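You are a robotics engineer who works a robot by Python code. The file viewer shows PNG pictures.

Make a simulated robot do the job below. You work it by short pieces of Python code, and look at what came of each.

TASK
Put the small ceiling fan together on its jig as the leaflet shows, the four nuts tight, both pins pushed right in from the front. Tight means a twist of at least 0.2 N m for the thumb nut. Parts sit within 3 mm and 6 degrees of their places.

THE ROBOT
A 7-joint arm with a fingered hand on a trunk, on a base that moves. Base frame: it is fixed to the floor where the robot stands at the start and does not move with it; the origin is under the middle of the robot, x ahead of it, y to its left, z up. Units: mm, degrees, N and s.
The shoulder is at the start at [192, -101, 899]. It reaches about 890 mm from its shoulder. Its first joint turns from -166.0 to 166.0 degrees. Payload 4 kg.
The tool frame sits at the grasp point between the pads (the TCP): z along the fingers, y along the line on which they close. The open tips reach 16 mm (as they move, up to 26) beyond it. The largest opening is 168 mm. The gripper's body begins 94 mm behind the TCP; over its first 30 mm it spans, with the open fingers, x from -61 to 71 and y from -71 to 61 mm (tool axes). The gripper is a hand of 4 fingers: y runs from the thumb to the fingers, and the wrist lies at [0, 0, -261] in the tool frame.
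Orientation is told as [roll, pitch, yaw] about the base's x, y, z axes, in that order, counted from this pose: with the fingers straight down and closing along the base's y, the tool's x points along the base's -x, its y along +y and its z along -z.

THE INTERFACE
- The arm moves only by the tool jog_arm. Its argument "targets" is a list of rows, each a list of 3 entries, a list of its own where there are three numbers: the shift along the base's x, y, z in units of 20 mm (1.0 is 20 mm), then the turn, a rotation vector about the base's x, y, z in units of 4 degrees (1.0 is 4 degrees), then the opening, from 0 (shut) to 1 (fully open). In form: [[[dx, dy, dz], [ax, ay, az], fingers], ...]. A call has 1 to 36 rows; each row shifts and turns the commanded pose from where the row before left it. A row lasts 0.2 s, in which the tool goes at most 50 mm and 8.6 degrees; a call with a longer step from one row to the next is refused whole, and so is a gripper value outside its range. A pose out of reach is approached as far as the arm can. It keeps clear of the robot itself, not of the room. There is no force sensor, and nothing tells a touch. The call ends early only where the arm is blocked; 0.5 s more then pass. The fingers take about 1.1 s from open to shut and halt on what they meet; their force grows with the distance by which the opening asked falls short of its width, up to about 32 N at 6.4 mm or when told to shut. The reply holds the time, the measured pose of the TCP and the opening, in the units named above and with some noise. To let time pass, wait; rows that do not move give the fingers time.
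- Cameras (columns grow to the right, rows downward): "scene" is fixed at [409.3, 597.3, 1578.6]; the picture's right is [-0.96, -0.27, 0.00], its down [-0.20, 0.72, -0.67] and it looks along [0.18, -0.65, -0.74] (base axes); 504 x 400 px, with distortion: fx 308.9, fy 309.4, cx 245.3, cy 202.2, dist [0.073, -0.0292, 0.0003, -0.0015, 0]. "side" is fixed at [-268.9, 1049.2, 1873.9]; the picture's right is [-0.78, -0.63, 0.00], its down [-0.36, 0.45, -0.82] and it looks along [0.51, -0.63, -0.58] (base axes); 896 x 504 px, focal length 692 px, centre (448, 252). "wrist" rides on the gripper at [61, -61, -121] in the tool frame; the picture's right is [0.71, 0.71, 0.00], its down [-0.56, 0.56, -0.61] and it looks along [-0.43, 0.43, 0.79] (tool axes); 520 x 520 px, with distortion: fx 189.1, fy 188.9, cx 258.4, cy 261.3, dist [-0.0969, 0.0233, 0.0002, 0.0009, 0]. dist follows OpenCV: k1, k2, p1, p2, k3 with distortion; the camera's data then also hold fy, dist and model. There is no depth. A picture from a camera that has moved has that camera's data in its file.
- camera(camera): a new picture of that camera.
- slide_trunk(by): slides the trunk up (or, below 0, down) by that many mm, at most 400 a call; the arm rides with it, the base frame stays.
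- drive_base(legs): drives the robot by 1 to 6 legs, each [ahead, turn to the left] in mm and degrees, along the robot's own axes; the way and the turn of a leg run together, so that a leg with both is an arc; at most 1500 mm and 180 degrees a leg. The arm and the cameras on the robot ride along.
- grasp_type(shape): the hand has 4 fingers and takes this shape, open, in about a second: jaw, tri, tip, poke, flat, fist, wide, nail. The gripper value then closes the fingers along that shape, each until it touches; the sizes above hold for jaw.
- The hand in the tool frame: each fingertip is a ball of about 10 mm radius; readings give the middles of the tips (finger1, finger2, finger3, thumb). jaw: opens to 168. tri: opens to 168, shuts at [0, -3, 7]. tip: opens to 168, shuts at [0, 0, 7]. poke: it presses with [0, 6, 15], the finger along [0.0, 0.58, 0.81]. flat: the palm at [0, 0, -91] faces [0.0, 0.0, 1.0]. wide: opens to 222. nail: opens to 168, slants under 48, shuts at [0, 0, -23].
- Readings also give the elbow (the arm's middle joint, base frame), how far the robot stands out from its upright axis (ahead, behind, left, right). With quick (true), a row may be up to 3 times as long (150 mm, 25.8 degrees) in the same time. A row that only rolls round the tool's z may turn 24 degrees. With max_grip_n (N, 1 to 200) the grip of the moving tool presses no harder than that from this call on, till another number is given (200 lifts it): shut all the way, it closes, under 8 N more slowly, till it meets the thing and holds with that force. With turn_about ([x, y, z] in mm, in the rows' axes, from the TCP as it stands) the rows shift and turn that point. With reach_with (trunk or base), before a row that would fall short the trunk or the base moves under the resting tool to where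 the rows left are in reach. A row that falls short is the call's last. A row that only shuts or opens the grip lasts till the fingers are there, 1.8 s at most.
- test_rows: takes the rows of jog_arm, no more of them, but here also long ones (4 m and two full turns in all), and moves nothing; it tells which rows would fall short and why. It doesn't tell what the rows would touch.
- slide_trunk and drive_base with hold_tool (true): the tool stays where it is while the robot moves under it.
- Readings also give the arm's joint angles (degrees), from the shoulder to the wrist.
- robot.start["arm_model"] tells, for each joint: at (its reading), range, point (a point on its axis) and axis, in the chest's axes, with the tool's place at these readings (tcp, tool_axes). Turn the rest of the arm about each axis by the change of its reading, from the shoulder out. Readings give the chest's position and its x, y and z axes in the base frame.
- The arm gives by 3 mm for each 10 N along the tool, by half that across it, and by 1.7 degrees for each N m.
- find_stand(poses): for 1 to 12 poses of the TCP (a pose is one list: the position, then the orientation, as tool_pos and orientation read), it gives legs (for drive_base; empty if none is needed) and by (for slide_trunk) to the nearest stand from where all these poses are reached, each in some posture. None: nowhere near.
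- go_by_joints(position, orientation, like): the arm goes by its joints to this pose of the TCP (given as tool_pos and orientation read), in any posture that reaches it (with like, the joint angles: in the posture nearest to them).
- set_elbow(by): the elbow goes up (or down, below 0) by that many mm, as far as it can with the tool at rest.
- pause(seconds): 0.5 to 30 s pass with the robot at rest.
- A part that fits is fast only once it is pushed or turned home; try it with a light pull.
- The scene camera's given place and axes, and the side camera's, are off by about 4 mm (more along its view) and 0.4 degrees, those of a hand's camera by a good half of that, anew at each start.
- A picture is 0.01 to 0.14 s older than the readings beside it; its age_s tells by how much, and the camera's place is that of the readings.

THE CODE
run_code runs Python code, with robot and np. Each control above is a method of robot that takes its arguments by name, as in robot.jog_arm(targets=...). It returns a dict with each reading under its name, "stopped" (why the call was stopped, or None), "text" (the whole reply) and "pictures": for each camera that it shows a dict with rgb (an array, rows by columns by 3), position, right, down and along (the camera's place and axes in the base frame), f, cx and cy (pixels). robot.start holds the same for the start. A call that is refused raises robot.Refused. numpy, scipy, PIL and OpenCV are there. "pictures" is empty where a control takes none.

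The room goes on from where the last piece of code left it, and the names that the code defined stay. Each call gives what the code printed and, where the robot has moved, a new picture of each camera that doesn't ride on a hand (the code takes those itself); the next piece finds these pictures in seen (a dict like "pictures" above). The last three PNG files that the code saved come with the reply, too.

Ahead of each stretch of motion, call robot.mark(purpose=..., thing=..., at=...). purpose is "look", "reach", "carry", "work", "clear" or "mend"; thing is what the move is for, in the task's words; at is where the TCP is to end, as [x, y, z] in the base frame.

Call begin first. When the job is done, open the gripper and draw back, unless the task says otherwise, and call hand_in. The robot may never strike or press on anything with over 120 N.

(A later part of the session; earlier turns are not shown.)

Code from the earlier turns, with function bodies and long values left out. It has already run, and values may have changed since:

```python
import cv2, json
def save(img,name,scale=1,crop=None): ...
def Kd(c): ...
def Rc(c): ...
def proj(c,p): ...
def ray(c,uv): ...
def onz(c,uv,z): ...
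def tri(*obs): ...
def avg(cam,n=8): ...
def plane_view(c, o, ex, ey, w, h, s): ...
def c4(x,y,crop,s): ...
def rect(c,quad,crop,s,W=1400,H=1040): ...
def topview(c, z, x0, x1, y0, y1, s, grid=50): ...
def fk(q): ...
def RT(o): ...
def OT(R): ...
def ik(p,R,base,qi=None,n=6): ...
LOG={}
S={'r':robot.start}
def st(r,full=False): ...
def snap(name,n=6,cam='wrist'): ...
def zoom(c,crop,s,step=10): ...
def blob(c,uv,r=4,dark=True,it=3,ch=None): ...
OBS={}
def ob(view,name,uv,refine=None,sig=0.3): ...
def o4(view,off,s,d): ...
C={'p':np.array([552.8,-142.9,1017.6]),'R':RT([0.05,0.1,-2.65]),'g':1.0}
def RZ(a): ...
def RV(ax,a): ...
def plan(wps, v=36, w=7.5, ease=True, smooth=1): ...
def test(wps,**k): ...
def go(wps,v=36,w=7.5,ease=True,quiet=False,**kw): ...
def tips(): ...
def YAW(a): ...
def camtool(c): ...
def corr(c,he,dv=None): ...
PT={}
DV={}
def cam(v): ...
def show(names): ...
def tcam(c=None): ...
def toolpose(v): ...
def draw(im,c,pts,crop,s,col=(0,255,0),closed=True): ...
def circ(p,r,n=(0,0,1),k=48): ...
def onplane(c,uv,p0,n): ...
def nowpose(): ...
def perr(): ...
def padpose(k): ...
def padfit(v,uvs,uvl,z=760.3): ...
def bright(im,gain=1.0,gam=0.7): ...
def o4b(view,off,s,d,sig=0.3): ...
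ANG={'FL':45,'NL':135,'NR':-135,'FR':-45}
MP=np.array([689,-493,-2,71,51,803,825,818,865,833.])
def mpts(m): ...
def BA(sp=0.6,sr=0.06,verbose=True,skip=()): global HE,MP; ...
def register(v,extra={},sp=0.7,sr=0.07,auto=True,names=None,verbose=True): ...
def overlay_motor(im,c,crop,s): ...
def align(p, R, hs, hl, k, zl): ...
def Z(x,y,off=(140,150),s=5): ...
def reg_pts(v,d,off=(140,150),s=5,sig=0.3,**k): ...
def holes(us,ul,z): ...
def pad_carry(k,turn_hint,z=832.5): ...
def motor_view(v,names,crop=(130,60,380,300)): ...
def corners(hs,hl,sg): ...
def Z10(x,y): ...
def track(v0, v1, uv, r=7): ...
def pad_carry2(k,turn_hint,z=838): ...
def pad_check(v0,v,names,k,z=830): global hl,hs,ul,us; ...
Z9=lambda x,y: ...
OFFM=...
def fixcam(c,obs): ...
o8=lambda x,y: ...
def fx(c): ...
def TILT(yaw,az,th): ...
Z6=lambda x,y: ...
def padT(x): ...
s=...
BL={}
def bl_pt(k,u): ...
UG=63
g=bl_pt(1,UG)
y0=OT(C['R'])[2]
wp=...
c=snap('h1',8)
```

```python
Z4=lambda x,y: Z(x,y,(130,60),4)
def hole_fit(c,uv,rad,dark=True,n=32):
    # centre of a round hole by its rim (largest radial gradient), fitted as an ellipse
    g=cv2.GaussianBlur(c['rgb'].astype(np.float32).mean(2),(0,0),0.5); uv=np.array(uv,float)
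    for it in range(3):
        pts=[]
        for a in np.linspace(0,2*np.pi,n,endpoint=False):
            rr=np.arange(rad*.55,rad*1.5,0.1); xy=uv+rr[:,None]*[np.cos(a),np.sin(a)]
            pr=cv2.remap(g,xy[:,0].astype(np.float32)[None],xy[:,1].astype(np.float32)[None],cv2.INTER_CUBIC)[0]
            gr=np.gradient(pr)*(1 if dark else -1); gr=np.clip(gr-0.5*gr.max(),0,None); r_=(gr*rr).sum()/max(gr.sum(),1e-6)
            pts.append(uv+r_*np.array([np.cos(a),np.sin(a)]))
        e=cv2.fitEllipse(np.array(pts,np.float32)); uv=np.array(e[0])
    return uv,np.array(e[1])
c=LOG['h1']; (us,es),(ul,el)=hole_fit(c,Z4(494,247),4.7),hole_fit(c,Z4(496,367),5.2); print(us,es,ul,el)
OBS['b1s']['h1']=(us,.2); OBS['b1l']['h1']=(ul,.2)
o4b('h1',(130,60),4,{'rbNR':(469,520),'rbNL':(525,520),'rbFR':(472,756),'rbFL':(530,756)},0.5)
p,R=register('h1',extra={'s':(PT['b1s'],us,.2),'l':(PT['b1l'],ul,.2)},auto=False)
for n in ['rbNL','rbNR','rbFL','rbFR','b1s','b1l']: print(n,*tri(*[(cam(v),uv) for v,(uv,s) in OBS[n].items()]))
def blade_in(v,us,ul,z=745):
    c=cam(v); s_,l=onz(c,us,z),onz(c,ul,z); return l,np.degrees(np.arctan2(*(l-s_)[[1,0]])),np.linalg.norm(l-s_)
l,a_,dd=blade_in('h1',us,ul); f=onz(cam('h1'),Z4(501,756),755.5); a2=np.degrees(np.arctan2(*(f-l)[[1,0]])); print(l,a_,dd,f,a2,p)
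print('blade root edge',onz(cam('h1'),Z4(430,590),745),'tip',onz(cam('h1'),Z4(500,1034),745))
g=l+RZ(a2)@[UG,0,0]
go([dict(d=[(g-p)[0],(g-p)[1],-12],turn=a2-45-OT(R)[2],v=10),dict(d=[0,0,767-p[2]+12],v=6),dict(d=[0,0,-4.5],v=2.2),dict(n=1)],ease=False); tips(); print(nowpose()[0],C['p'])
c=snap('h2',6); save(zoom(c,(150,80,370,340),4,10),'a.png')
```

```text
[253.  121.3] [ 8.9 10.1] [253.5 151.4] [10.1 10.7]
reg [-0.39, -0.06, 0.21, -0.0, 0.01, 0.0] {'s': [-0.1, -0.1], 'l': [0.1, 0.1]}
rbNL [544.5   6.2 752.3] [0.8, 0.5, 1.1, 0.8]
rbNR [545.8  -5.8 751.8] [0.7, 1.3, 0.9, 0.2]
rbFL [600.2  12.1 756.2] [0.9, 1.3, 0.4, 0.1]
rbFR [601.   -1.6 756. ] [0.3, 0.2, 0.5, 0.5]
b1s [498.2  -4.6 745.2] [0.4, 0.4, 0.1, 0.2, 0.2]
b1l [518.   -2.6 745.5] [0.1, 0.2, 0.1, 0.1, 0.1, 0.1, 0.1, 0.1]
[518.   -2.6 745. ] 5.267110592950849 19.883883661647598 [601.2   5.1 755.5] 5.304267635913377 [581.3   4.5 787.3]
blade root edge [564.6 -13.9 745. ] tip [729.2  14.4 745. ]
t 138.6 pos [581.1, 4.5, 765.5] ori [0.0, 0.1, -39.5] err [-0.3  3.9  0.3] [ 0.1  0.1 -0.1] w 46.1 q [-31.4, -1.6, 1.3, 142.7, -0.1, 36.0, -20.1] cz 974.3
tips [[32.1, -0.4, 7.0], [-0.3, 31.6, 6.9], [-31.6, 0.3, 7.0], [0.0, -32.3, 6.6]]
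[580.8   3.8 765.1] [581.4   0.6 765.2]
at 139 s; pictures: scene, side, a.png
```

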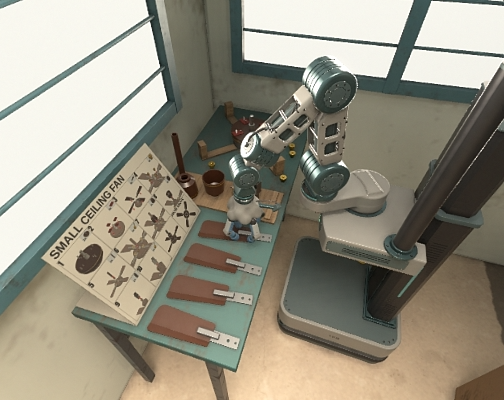

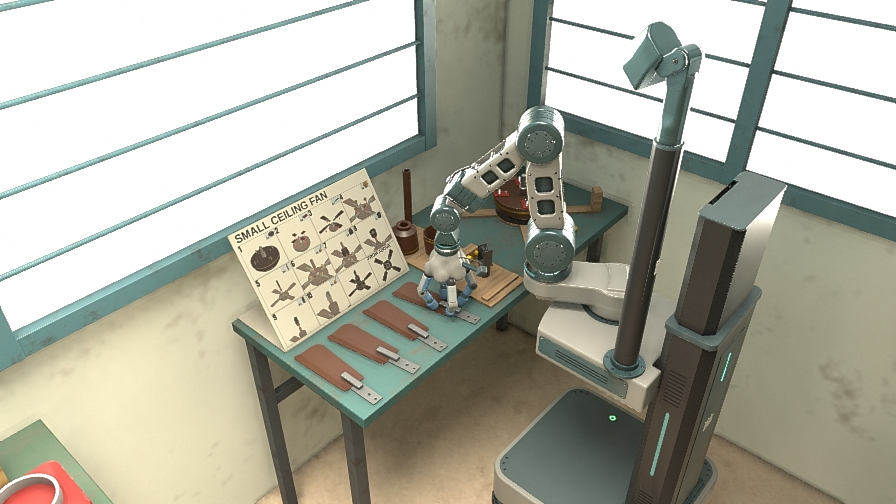

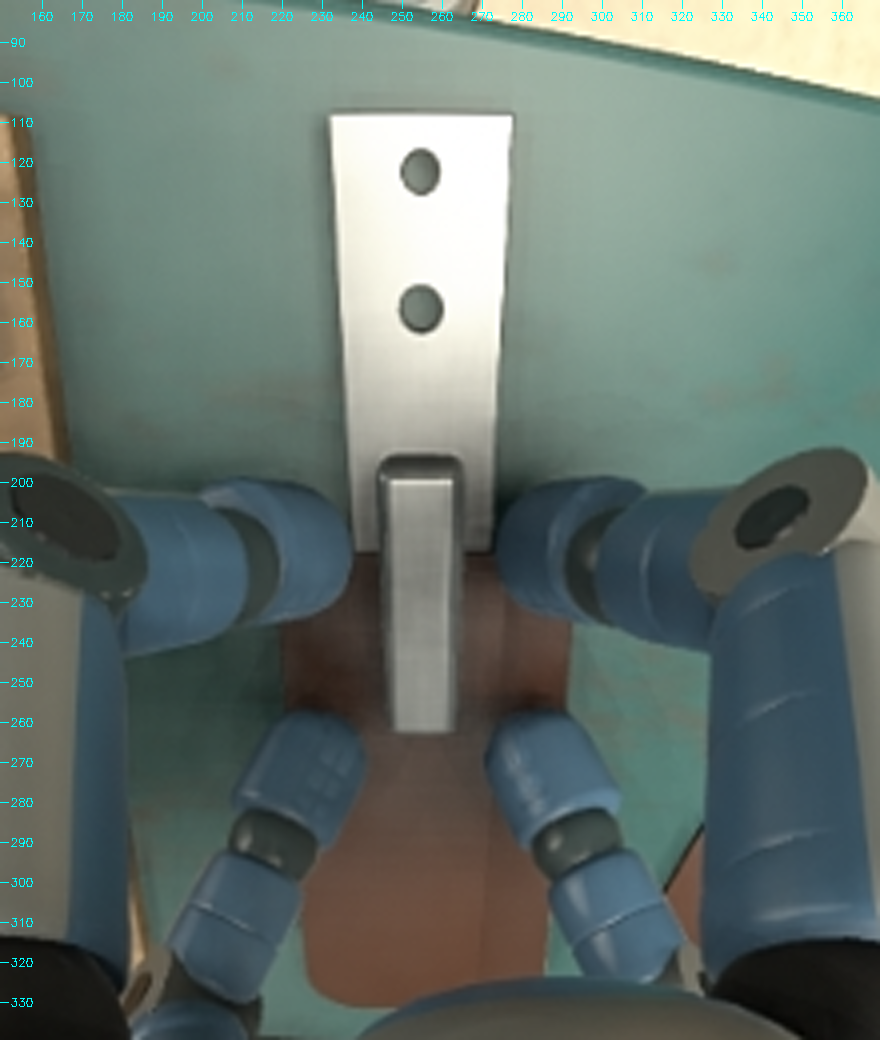

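```python
go([dict(d=[0,-0.5,-3],v=1.5),dict(n=1)],ease=False); tips(); print(nowpose()[0],C['p'])
go([dict(g=0)],ease=False,max_grip_n=7.5); tips()
go([dict(n=2)],ease=False); tips(); print(nowpose()[0],C['p'])
c=snap('h3',6); save(zoom(c,(150,80,370,340),4,10),'a.png')
```

```text
t 139.7 pos [581.7, 4.6, 763.0] ori [0.2, 0.0, -39.5] err [0.3 4.5 0.8] [ 0.2 -0.1 -0.1] w 46.9 q [-31.2, -1.6, 1.6, 142.9, -0.2, 35.2, -20.3] cz 974.3
tips [[32.1, -0.4, 7.0], [-0.4, 31.4, 5.7], [-32.4, -0.2, 4.6], [0.0, -32.3, 6.6]]
[581.6   3.1 764. ] [581.4   0.1 762.2]
t 140.7 pos [582.1, 3.9, 761.6] ori [0.2, 0.1, -39.5] err [ 0.7  3.8 -0.6] [ 0.2 -0.  -0.1] w 36.9 q [-31.2, -1.6, 1.8, 142.9, -0.1, 35.1, -20.2] cz 974.2
tips [[30.9, 0.7, 7.3], [-0.5, 24.0, 7.4], [-23.0, 0.6, 6.8], [0.1, -30.8, 6.9]]
t 141.5 pos [581.4, 2.7, 762.0] ori [0.0, 0.1, -39.5] err [ 0.   2.6 -0.2] [ 0.1  0.1 -0.1] w 35.7 q [-31.2, -1.6, 2.0, 142.9, -0.1, 35.1, -20.3] cz 974.2
tips [[26.9, 0.1, 6.1], [0.3, 21.7, 5.6], [-21.0, -0.3, 5.4], [0.1, -22.6, 3.1]]
[581.3   3.4 762.9] [581.4   0.1 762.2]
at 142 s; pictures: scene, side, a.png
```

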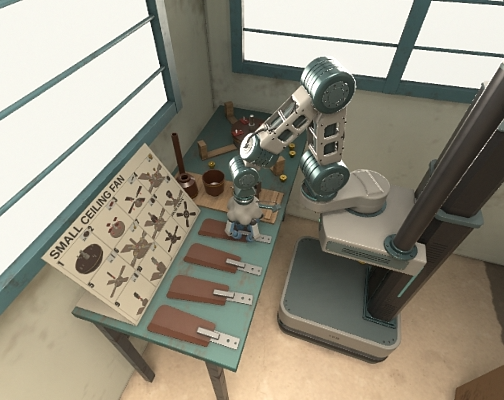

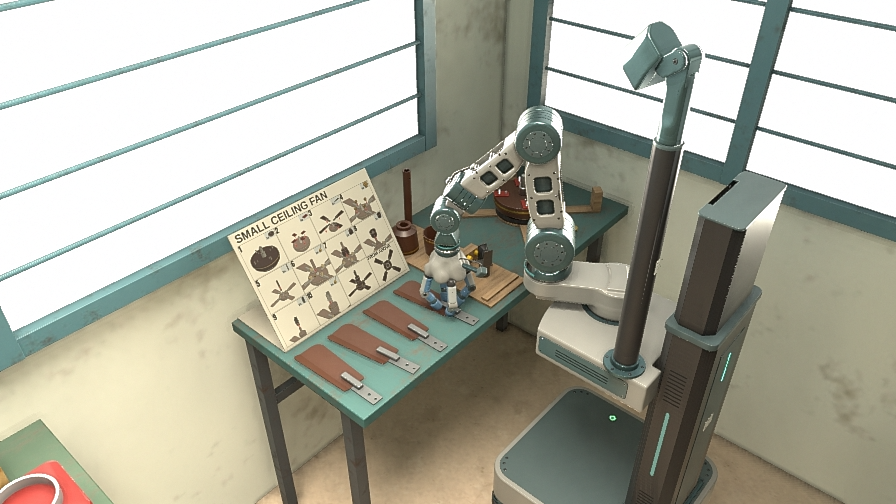

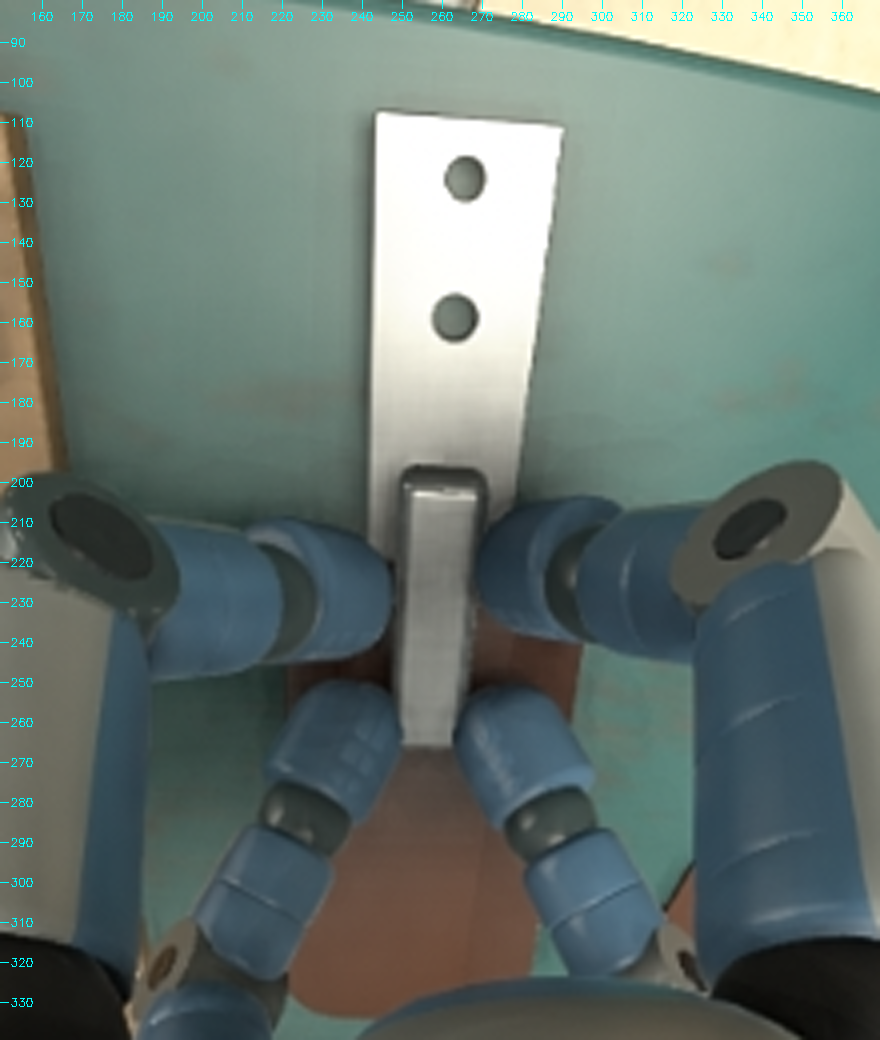

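```python
def bl_holes(v,us,ul):
    c=LOG[v]; (a,ea),(b,eb)=hole_fit(c,us,5.3),hole_fit(c,ul,5.9); return a,b
Z4b=lambda x,y: Z(x,y,(150,80),4)
us,ul=bl_holes('h3',Z4b(465,178),Z4b(455,317)); print(us,ul,np.linalg.norm(us-ul))
robot.mark(purpose='carry',thing='blade',at=[783,-592,832])
go([dict(d=[0,0,12],v=4),dict(n=2)],ease=False); tips()
c=snap('h4',6); save(zoom(c,(150,80,370,340),4,10),'a.png')
us,ul=bl_holes('h4',us,ul); print(us,ul,np.linalg.norm(us-ul))
c=snap('sd10',6,'side'); save(zoom(c,(380,240,500,340),8),'b.png')
```

```text
[265.8 124.2] [263.3 159.1] 34.937008895873376
t 143.2 pos [581.5, 3.5, 773.3] ori [-0.1, 0.1, -39.5] err [ 0.1  3.4 -0.9] [-0.   0.1 -0.1] w 34.9 q [-31.2, -1.7, -0.4, 142.3, -0.1, 38.2, -20.2] cz 974.2
tips [[22.3, -0.3, 4.1], [0.5, 20.6, 5.7], [-21.0, -0.3, 5.4], [0.1, -22.6, 3.1]]
[267.2 123.2] [260.  157.7] 35.291101728692226
at 143 s; pictures: scene, side, a.png, b.png
```

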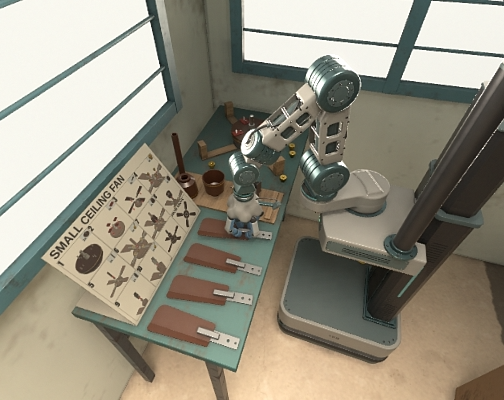

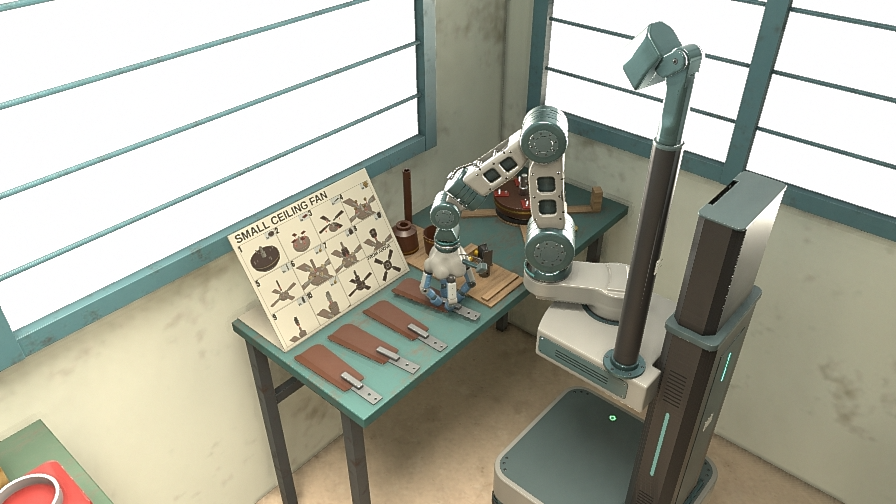

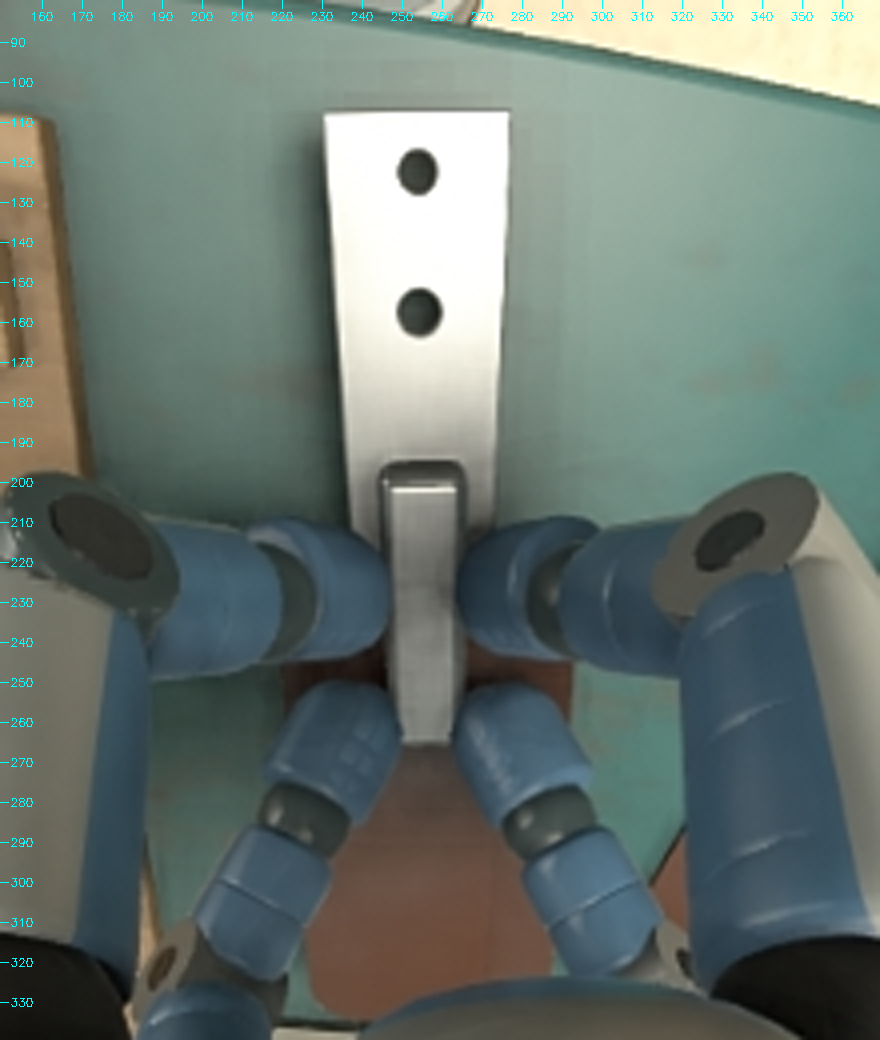

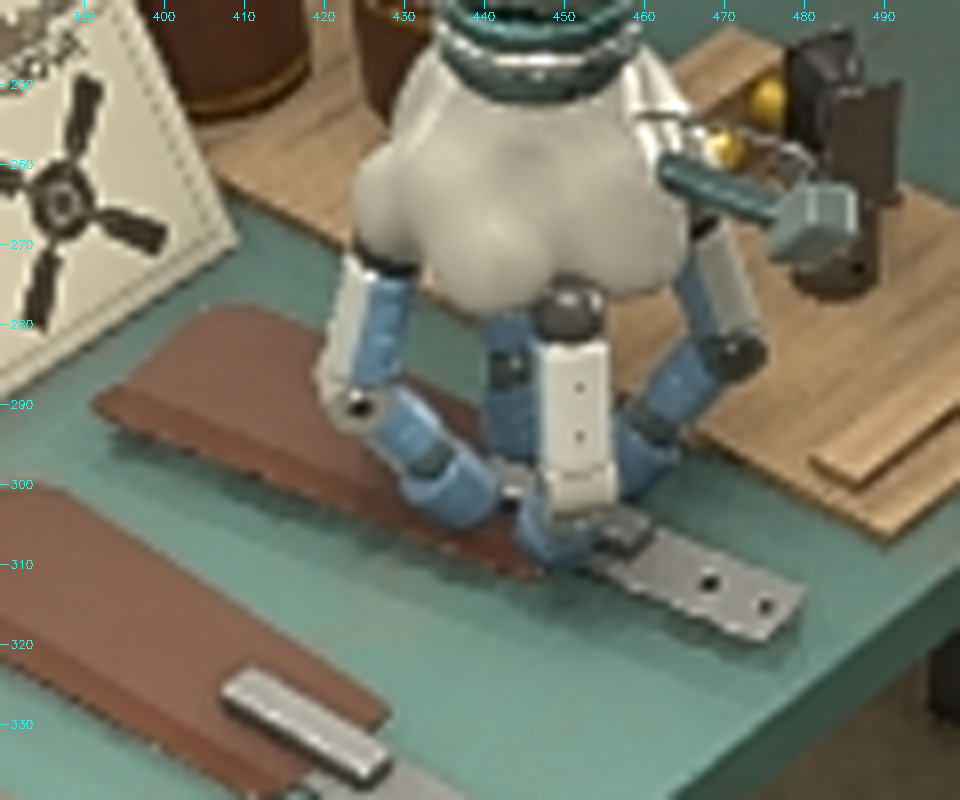

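```python
us,ul=bl_holes('h4',Z4b(417,172),Z4b(420,312)); print(us,ul,np.linalg.norm(us-ul))
go([dict(d=[0,0,18],v=3)],ease=False); tips()
c=snap('h5',6)
u2,l2=bl_holes('h5',us,ul); print(np.round(u2-us,2).tolist(),np.round(l2-ul,2).tolist(),np.linalg.norm(u2-l2))
save(zoom(c,(150,80,370,340),4,10),'a.png')
```

```text
[253.9 122.5] [254.4 157.6] 35.12007762006387
t 145.0 pos [580.6, 3.3, 792.2] ori [0.0, 0.1, -39.5] err [-0.8  3.2 -0. ] [ 0.1  0.1 -0.1] w 35.3 q [-31.1, -1.8, -3.7, 141.2, -0.1, 42.5, -20.2] cz 974.2
tips [[22.3, -0.3, 4.1], [0.5, 20.6, 5.7], [-21.0, -0.3, 5.4], [0.1, -22.6, 3.1]]
[0.33, -0.17] [0.27, -0.05] 35.241203114444424
at 145 s; pictures: scene, side, a.png
```

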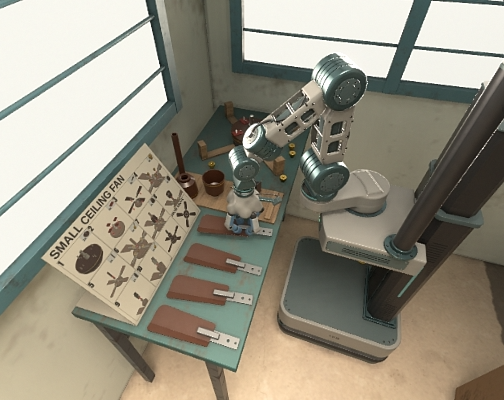

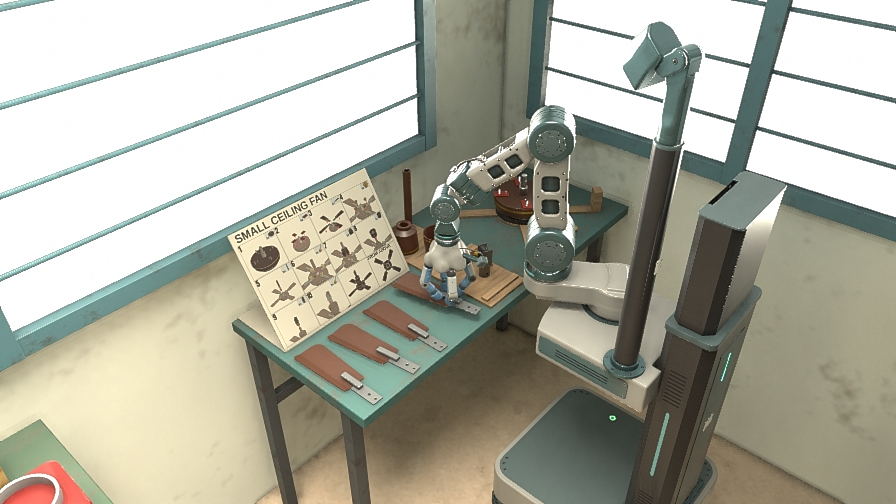

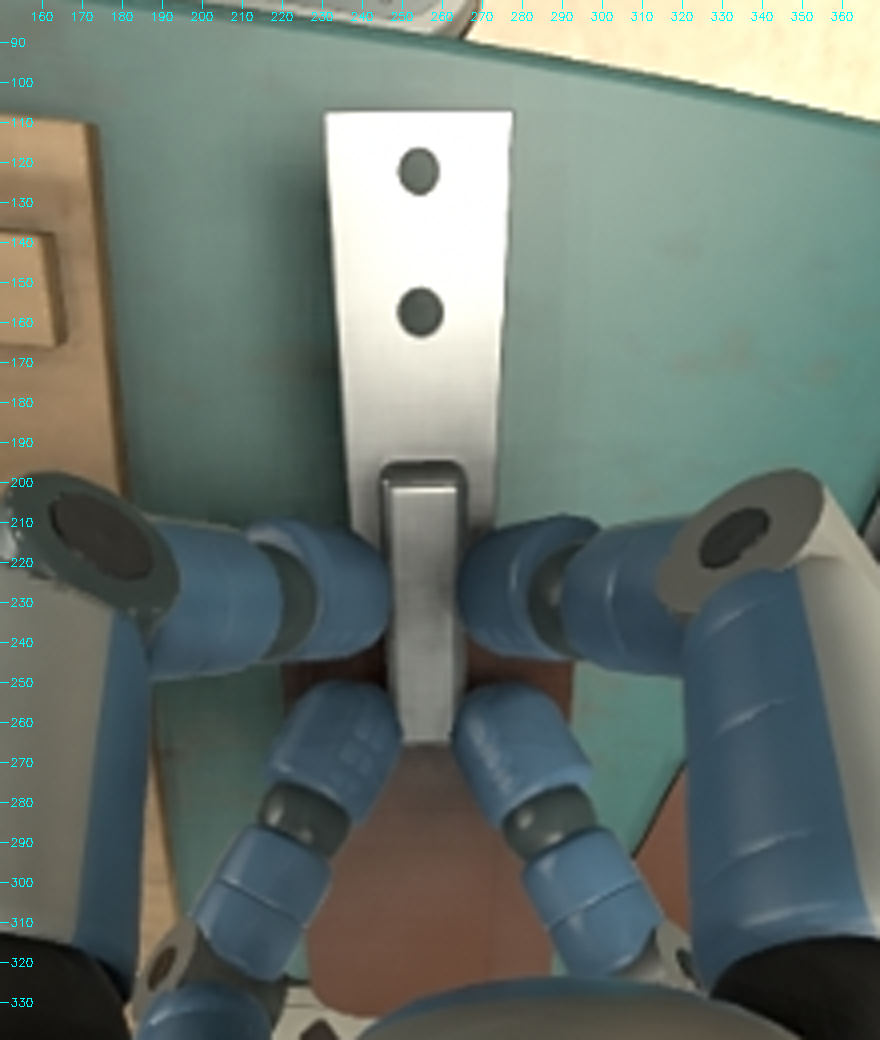

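```python
us,ul=u2,l2
def blade_holes_tool(us,ul):
    f=lambda z: np.linalg.norm(np.subtract(*holes(us,ul,z)))
    z=15+(20-f(15))/(f(19)-f(15))*4; return holes(us,ul,z),z
for v in ['h3']: print('ref',blade_holes_tool(*bl_holes(v,Z4b(465,178),Z4b(455,317))))
(hs,hl),zt=blade_holes_tool(us,ul); print(hs,hl,zt)
zt=16.6; hs,hl=holes(us,ul,zt)
def blade_target(k,turn_hint,z):
    R=RZ(turn_hint)@C['R']; d,da=align(np.zeros(3),R,hs,hl,k,z); return d-OFFM,turn_hint+da
OFFM=np.array([-1,2,-.5])
tg,turn=blade_target('FR',-52,836); print(tg,turn)
out=RZ(ANG['FR']+MP[2])@[1,0,0]
wp=[dict(p=[583,-5,905]),dict(p=[660,-330,908],turn=turn*.55),dict(p=np.r_[(tg-26*out)[:2],900],turn=turn*.45),dict(p=np.r_[tg[:2],868],v=24),dict(p=tg,v=10),dict(n=1)]
test(wp)
go(wp); tips()
c=snap('h6',8); save(bright(zoom(c,(130,20,390,340),3,20)),'a.png'); save(bright(zoom(c,(220,100,290,180),12,10)),'b.png')
```

```text
ref ((array([ 62.7, -53.3,  17.1]), array([ 47.7, -40.1,  17.1])), np.float64(17.139645608019418))
[ 58.5 -58.9  16.9] [ 44.4 -44.7  16.9] 16.888956100073646
[ 784.3 -594.1  853.1] -52.68095961787935
26 every row is in reach
fingertips at the last pose, as now bent (base frame): [[785.0, -569.0, 848.0], [805.0, -592.0, 846.0], [784.0, -612.0, 846.0], [762.0, -590.0, 849.0]]
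t 150.5 pos [786.2, -590.4, 851.5] ori [-0.2, -0.1, -92.1] err [ 1.9  3.7 -1.6] [-0.1  0.2 -0. ] w 0.0 q [26.7, 7.5, 51.9, 44.6, 1.7, 83.6, -36.5] cz 974.1
tips [[10.1, -0.5, 7.2], [0.4, 9.8, 8.5], [-8.5, -0.3, 8.6], [0.4, -10.4, 6.8]]
at 151 s; pictures: scene, side, a.png, b.png
```

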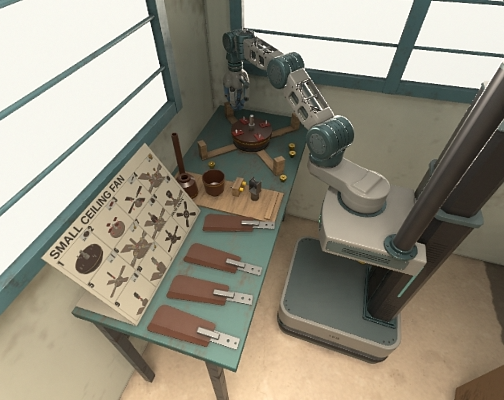

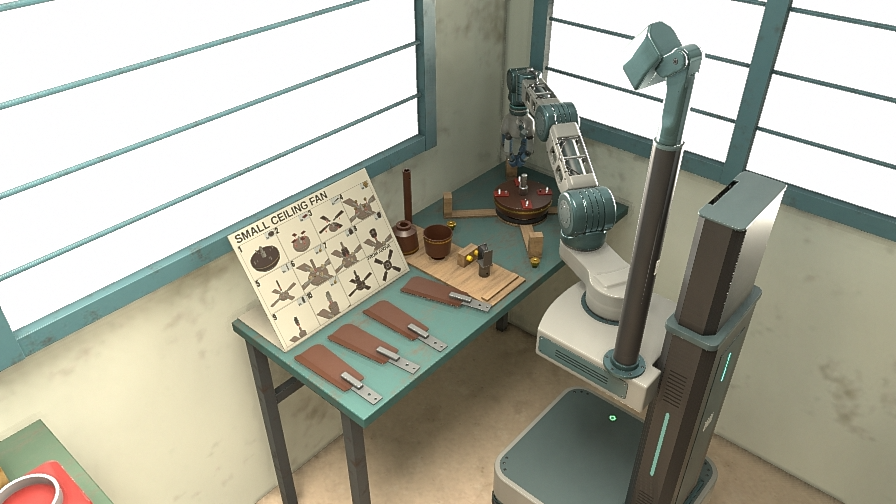

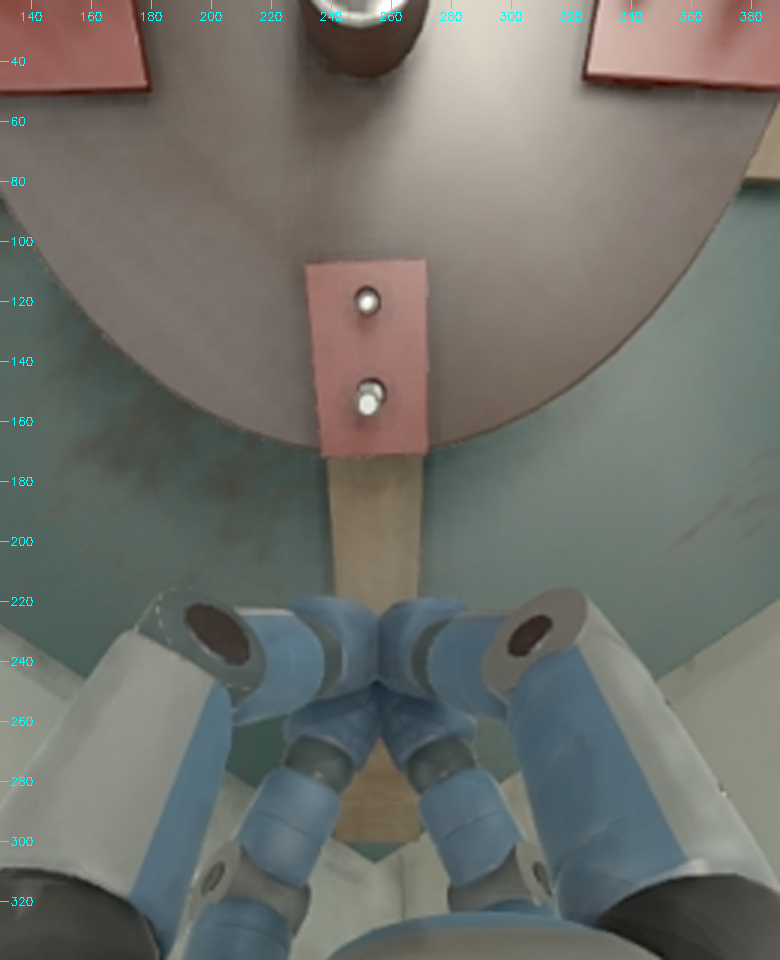

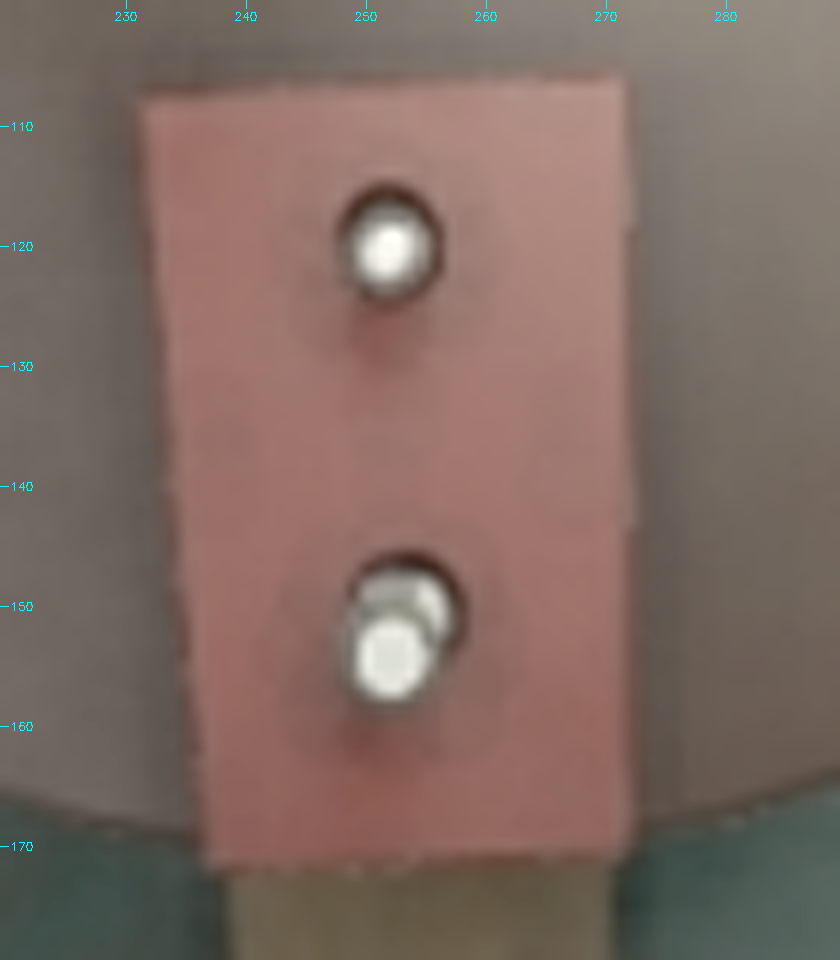

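```python
SD2=snap('sd11',10,'side'); SC2=snap('sc11',10,'scene')
save(zoom(SD2,(380,220,540,340),8),'a.png')
save(np.hstack([topview(fx(SC2),745,460,780,-130,80,3,20),topview(fx(SD2),745,460,780,-130,80,3,20)]),'b.png')
```

```text
at 151 s; pictures: a.png, b.png
```

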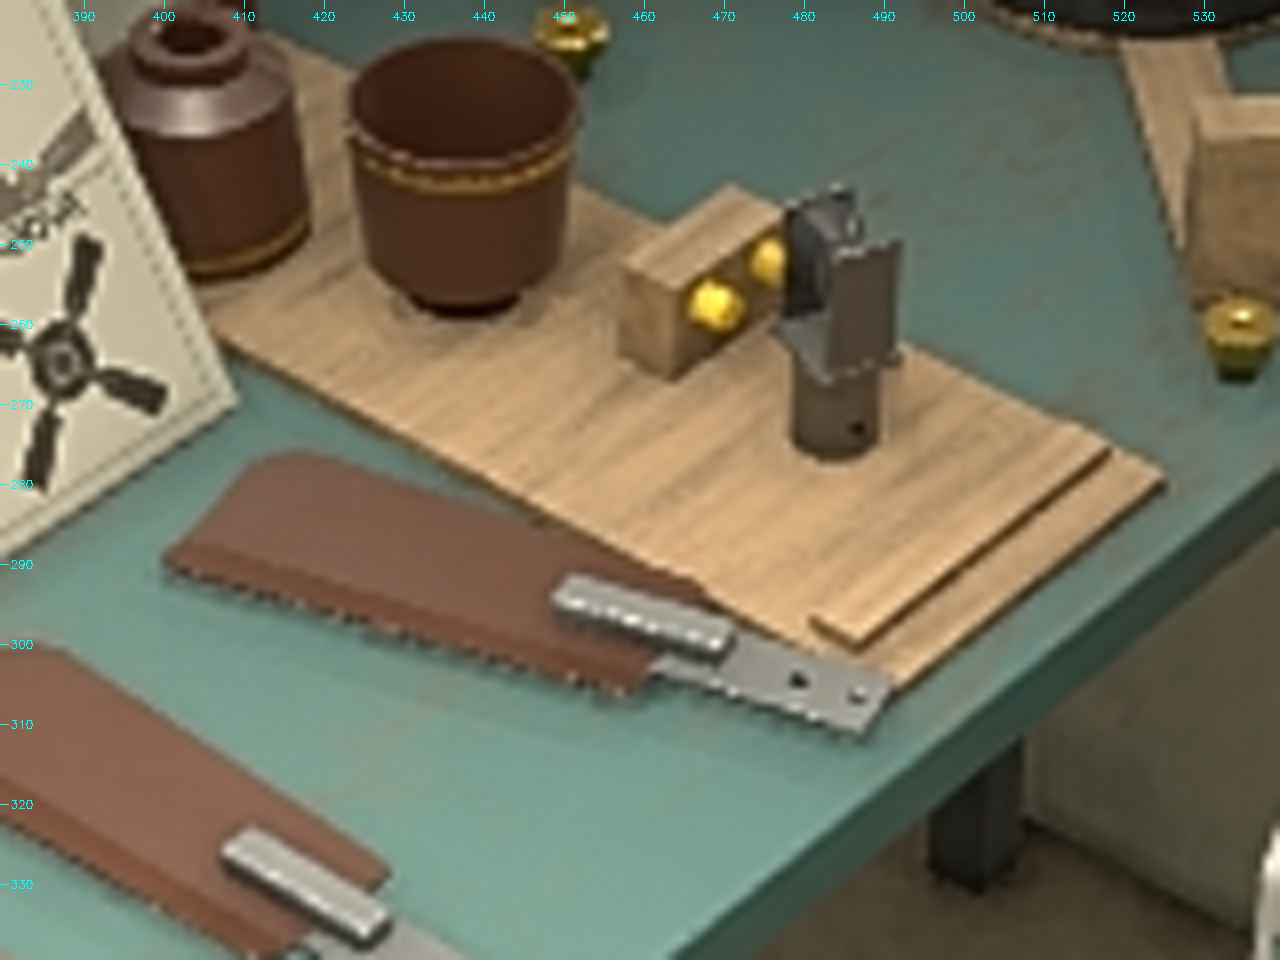

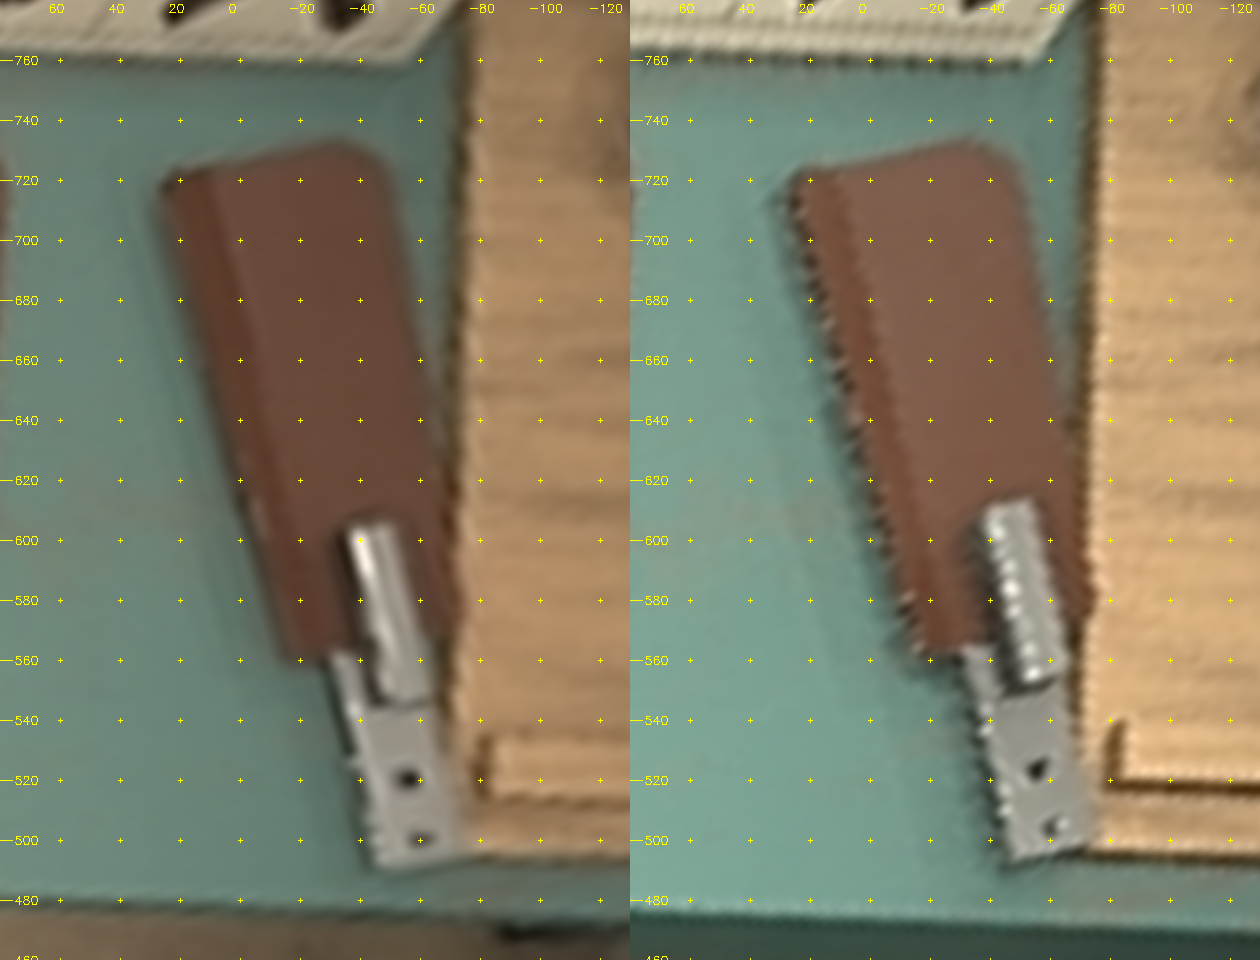

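```python
l=np.array([520,-53,749.]); a1_=10.5; g=l+RZ(a1_)@[65,0,0]
robot.mark(purpose='mend',thing='blade',at=[float(g[0]),float(g[1]),766])
y0=OT(C['R'])[2]
go([dict(d=[-12,12,45]),dict(p=[660,-330,905],g=44,turn=(a1_-45-y0)*.5),dict(p=[g[0],g[1]-3,880],turn=(a1_-45-y0)*.5),dict(p=[g[0],g[1]-3,795],v=24),dict(n=1)]); tips()
c=snap('i1',8); save(zoom(c,(150,80,370,340),4,10),'a.png')
```

```text
t 155.3 pos [585.8, -37.7, 795.6] ori [-0.3, -0.1, -34.4] err [1.9 6.5 0.6] [-0.3  0.1  0.1] w 43.1 q [-25.7, -1.9, -7.3, 144.1, 0.3, 43.4, -30.8] cz 974.1
tips [[31.4, 0.0, 7.3], [0.0, 31.5, 6.5], [-32.0, 0.4, 7.2], [0.3, -31.2, 7.5]]
at 155 s; pictures: scene, side, a.png
```

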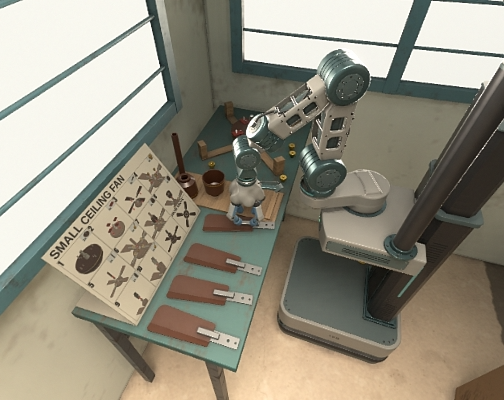

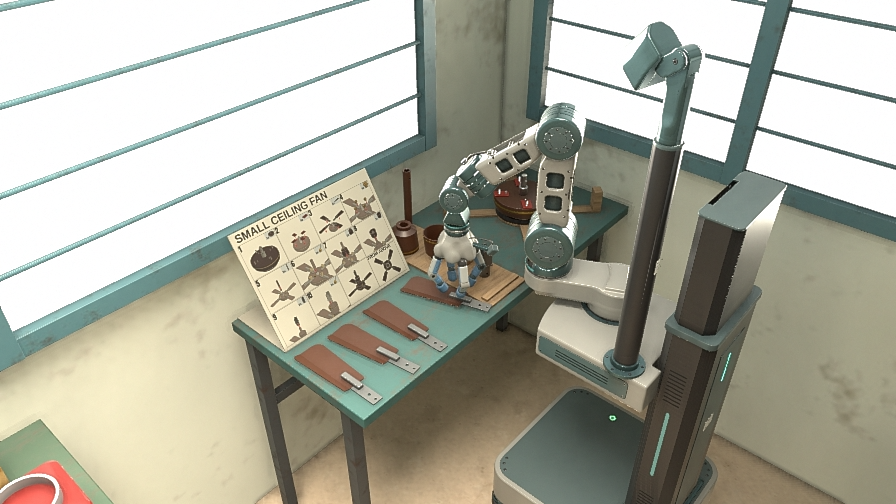

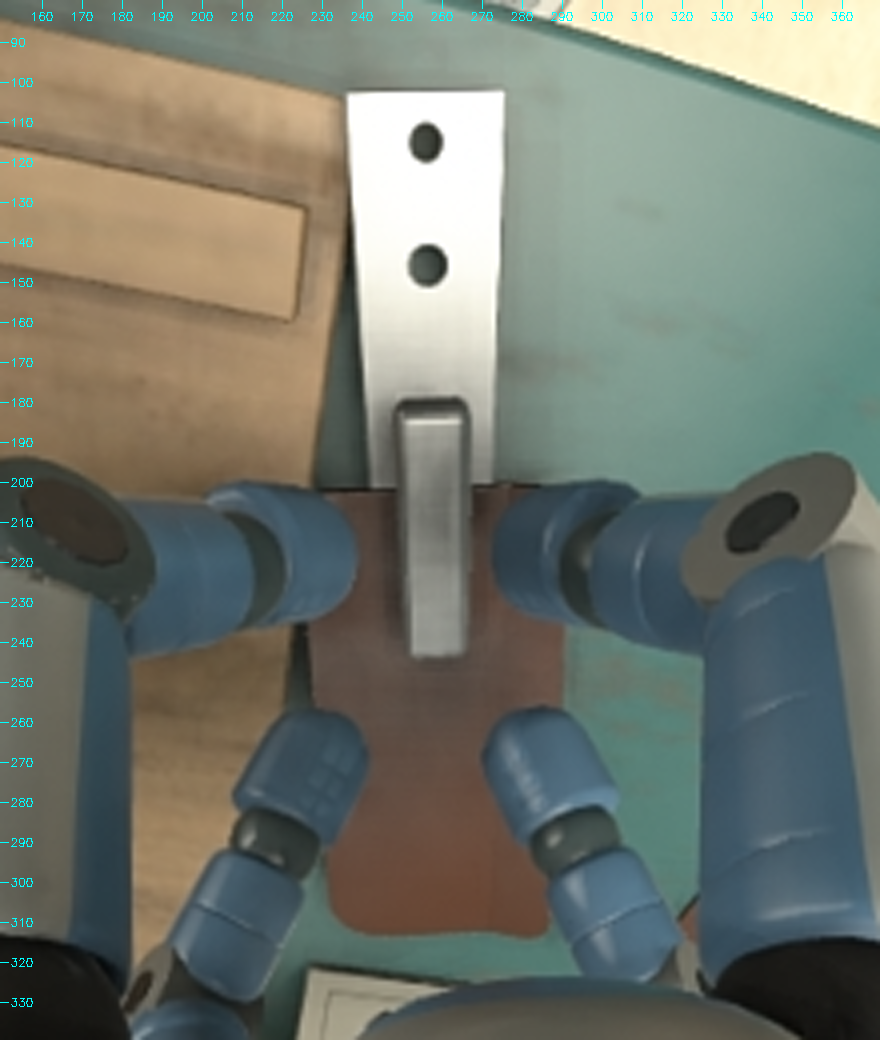

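```python
import inspect
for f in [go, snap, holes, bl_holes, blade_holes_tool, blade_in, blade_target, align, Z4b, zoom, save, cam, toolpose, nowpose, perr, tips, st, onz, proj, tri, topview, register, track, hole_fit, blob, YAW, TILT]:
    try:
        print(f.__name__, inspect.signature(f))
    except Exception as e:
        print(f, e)
print(C, S['r'].keys())
print(OFFM, BL, UG)
print(list(LOG.keys()))
print(PT)
```

```text
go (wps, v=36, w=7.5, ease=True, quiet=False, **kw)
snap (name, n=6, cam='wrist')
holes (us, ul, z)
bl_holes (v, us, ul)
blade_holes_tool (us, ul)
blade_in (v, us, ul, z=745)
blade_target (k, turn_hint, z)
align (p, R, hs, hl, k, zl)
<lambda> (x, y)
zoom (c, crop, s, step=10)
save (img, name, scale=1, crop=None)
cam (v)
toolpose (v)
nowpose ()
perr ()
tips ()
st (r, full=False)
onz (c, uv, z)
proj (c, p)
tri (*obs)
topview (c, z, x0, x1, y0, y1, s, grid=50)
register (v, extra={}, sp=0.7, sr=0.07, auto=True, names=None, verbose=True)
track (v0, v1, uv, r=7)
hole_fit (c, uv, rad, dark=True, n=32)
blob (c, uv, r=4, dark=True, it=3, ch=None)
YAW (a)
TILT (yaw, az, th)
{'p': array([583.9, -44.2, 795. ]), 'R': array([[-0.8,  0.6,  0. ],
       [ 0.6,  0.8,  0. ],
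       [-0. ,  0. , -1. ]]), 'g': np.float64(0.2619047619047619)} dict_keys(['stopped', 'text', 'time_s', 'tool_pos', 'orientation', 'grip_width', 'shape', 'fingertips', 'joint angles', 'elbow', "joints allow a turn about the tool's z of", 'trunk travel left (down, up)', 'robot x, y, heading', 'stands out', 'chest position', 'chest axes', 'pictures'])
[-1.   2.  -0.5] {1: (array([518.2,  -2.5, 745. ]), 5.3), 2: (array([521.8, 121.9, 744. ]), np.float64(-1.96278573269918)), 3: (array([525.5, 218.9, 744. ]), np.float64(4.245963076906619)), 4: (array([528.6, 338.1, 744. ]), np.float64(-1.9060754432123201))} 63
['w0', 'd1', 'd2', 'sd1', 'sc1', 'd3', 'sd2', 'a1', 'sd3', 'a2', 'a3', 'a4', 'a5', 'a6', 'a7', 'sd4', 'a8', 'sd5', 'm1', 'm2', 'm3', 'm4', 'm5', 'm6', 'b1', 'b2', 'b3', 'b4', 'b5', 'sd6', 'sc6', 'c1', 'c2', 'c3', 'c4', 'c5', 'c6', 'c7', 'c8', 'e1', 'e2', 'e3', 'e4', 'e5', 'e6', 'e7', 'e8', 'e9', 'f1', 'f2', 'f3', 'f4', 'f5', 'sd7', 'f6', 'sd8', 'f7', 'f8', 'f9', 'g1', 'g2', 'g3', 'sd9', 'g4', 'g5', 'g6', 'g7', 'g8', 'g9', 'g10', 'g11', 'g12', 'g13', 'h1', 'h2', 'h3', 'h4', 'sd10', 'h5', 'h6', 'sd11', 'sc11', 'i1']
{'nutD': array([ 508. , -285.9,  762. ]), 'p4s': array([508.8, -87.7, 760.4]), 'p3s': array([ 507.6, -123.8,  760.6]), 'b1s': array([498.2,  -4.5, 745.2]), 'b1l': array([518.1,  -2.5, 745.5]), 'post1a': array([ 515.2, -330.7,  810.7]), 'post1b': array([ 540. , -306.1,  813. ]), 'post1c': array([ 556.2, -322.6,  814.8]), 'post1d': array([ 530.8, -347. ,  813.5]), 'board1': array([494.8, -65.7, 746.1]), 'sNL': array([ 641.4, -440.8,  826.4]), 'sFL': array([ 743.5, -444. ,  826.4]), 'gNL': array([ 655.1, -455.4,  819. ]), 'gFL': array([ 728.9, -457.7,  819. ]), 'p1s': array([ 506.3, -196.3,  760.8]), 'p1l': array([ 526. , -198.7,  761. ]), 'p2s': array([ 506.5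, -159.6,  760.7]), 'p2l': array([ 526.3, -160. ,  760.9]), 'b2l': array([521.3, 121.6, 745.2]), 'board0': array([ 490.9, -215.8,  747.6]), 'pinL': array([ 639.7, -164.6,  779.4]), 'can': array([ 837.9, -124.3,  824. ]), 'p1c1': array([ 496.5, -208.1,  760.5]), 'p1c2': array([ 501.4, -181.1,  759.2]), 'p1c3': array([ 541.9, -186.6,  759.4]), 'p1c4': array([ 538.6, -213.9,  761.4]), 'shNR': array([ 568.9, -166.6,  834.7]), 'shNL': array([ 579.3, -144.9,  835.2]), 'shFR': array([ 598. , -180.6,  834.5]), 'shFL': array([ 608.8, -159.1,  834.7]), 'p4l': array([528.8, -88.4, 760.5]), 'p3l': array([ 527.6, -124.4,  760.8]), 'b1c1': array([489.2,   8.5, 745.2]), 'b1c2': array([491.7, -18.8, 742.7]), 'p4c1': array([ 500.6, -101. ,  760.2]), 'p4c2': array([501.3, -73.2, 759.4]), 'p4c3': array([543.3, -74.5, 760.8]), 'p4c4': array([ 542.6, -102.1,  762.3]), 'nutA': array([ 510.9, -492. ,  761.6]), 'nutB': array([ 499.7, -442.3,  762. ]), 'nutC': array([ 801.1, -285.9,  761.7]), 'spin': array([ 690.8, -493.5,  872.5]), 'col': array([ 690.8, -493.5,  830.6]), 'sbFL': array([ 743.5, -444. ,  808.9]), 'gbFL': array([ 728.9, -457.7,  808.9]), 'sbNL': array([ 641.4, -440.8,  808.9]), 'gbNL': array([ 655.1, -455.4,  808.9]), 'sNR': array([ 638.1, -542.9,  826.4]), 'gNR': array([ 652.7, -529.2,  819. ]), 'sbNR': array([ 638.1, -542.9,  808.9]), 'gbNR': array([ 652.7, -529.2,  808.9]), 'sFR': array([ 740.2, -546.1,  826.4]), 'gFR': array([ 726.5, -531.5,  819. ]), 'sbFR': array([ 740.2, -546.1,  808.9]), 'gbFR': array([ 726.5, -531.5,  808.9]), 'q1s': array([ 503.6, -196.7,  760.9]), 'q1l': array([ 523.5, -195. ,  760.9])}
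at 155 s; pictures: none, as the robot has not moved
```

```python
v=snap('i2'); 
print(v.keys() if isinstance(v,dict) else type(v))
from PIL import Image
def im(c): return Image.fromarray(np.asarray(c['rgb']).clip(0,255).astype('uint8'))
print(type(cam(v)), cam(v).keys())
I=im(cam(v)); I.resize((1040,1040),Image.LANCZOS).save('w.png')
s=snap('sd12',cam='side'); im(fx(s)).resize((1792,1008),Image.LANCZOS).save('s.png')
s=snap('sc12',cam='scene'); im(fx(s)).resize((1512,1200),Image.LANCZOS).save('c.png')
print(S['r']['text'])
```

```text
dict_keys(['position', 'right', 'down', 'along', 'f', 'cx', 'cy', 'fy', 'dist', 'model', 'age_s', 'rgb', 'read'])
Traceback (most recent call last):
  File "code87", line 5, in <module>
    print(type(cam(v)), cam(v).keys())
               ~~~^^^
  File "code13", line 36, in cam
    def cam(v): return corr(LOG[v],HE,DV.get(v))
                            ~~~^^^
TypeError: unhashable type: 'dict'
at 155 s; pictures: none, as the robot has not moved
```

```python
from PIL import Image
def im(c): return Image.fromarray(np.asarray(c['rgb']).clip(0,255).astype('uint8'))
I=im(cam('i2')); I.resize((1040,1040),Image.LANCZOS).save('w.png')
s=snap('sd12',cam='side'); im(s).resize((1792,1008),Image.LANCZOS).save('s.png')
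s=snap('sc12',cam='scene'); im(s).resize((1512,1200),Image.LANCZOS).save('c.png')
print(S['r']['text'])
```

```text
time_s: 155.3
tool_pos: [585.8, -37.7, 795.6]
orientation: [-0.3, -0.1, -34.4]
grip_width: 43.1
shape: jaw
fingertips: [[31.4, 0.0, 7.3], [0.0, 31.5, 6.5], [-32.0, 0.4, 7.2], [0.3, -31.2, 7.5]]
joint angles: [-25.7, -1.9, -7.3, 144.1, 0.3, 43.4, -30.8]
elbow: [383.6, -129.3, 1241.2]
joints allow a turn about the tool's z of: [220.0, -160.0]
trunk travel left (down, up): [-459.0, 131.0]
robot x, y, heading: [168.5, -192.3, -2.7]
stands out: [481.0, 255.0, 267.0, 267.0]
chest position: [169.6, -192.1, 974.1]
chest axes: [[0.9989, -0.0468, -0.0001], [0.0468, 0.9989, -0.0002], [0.0001, 0.0002, 1.0]]
at 155 s; pictures: w.png, s.png, c.png
```

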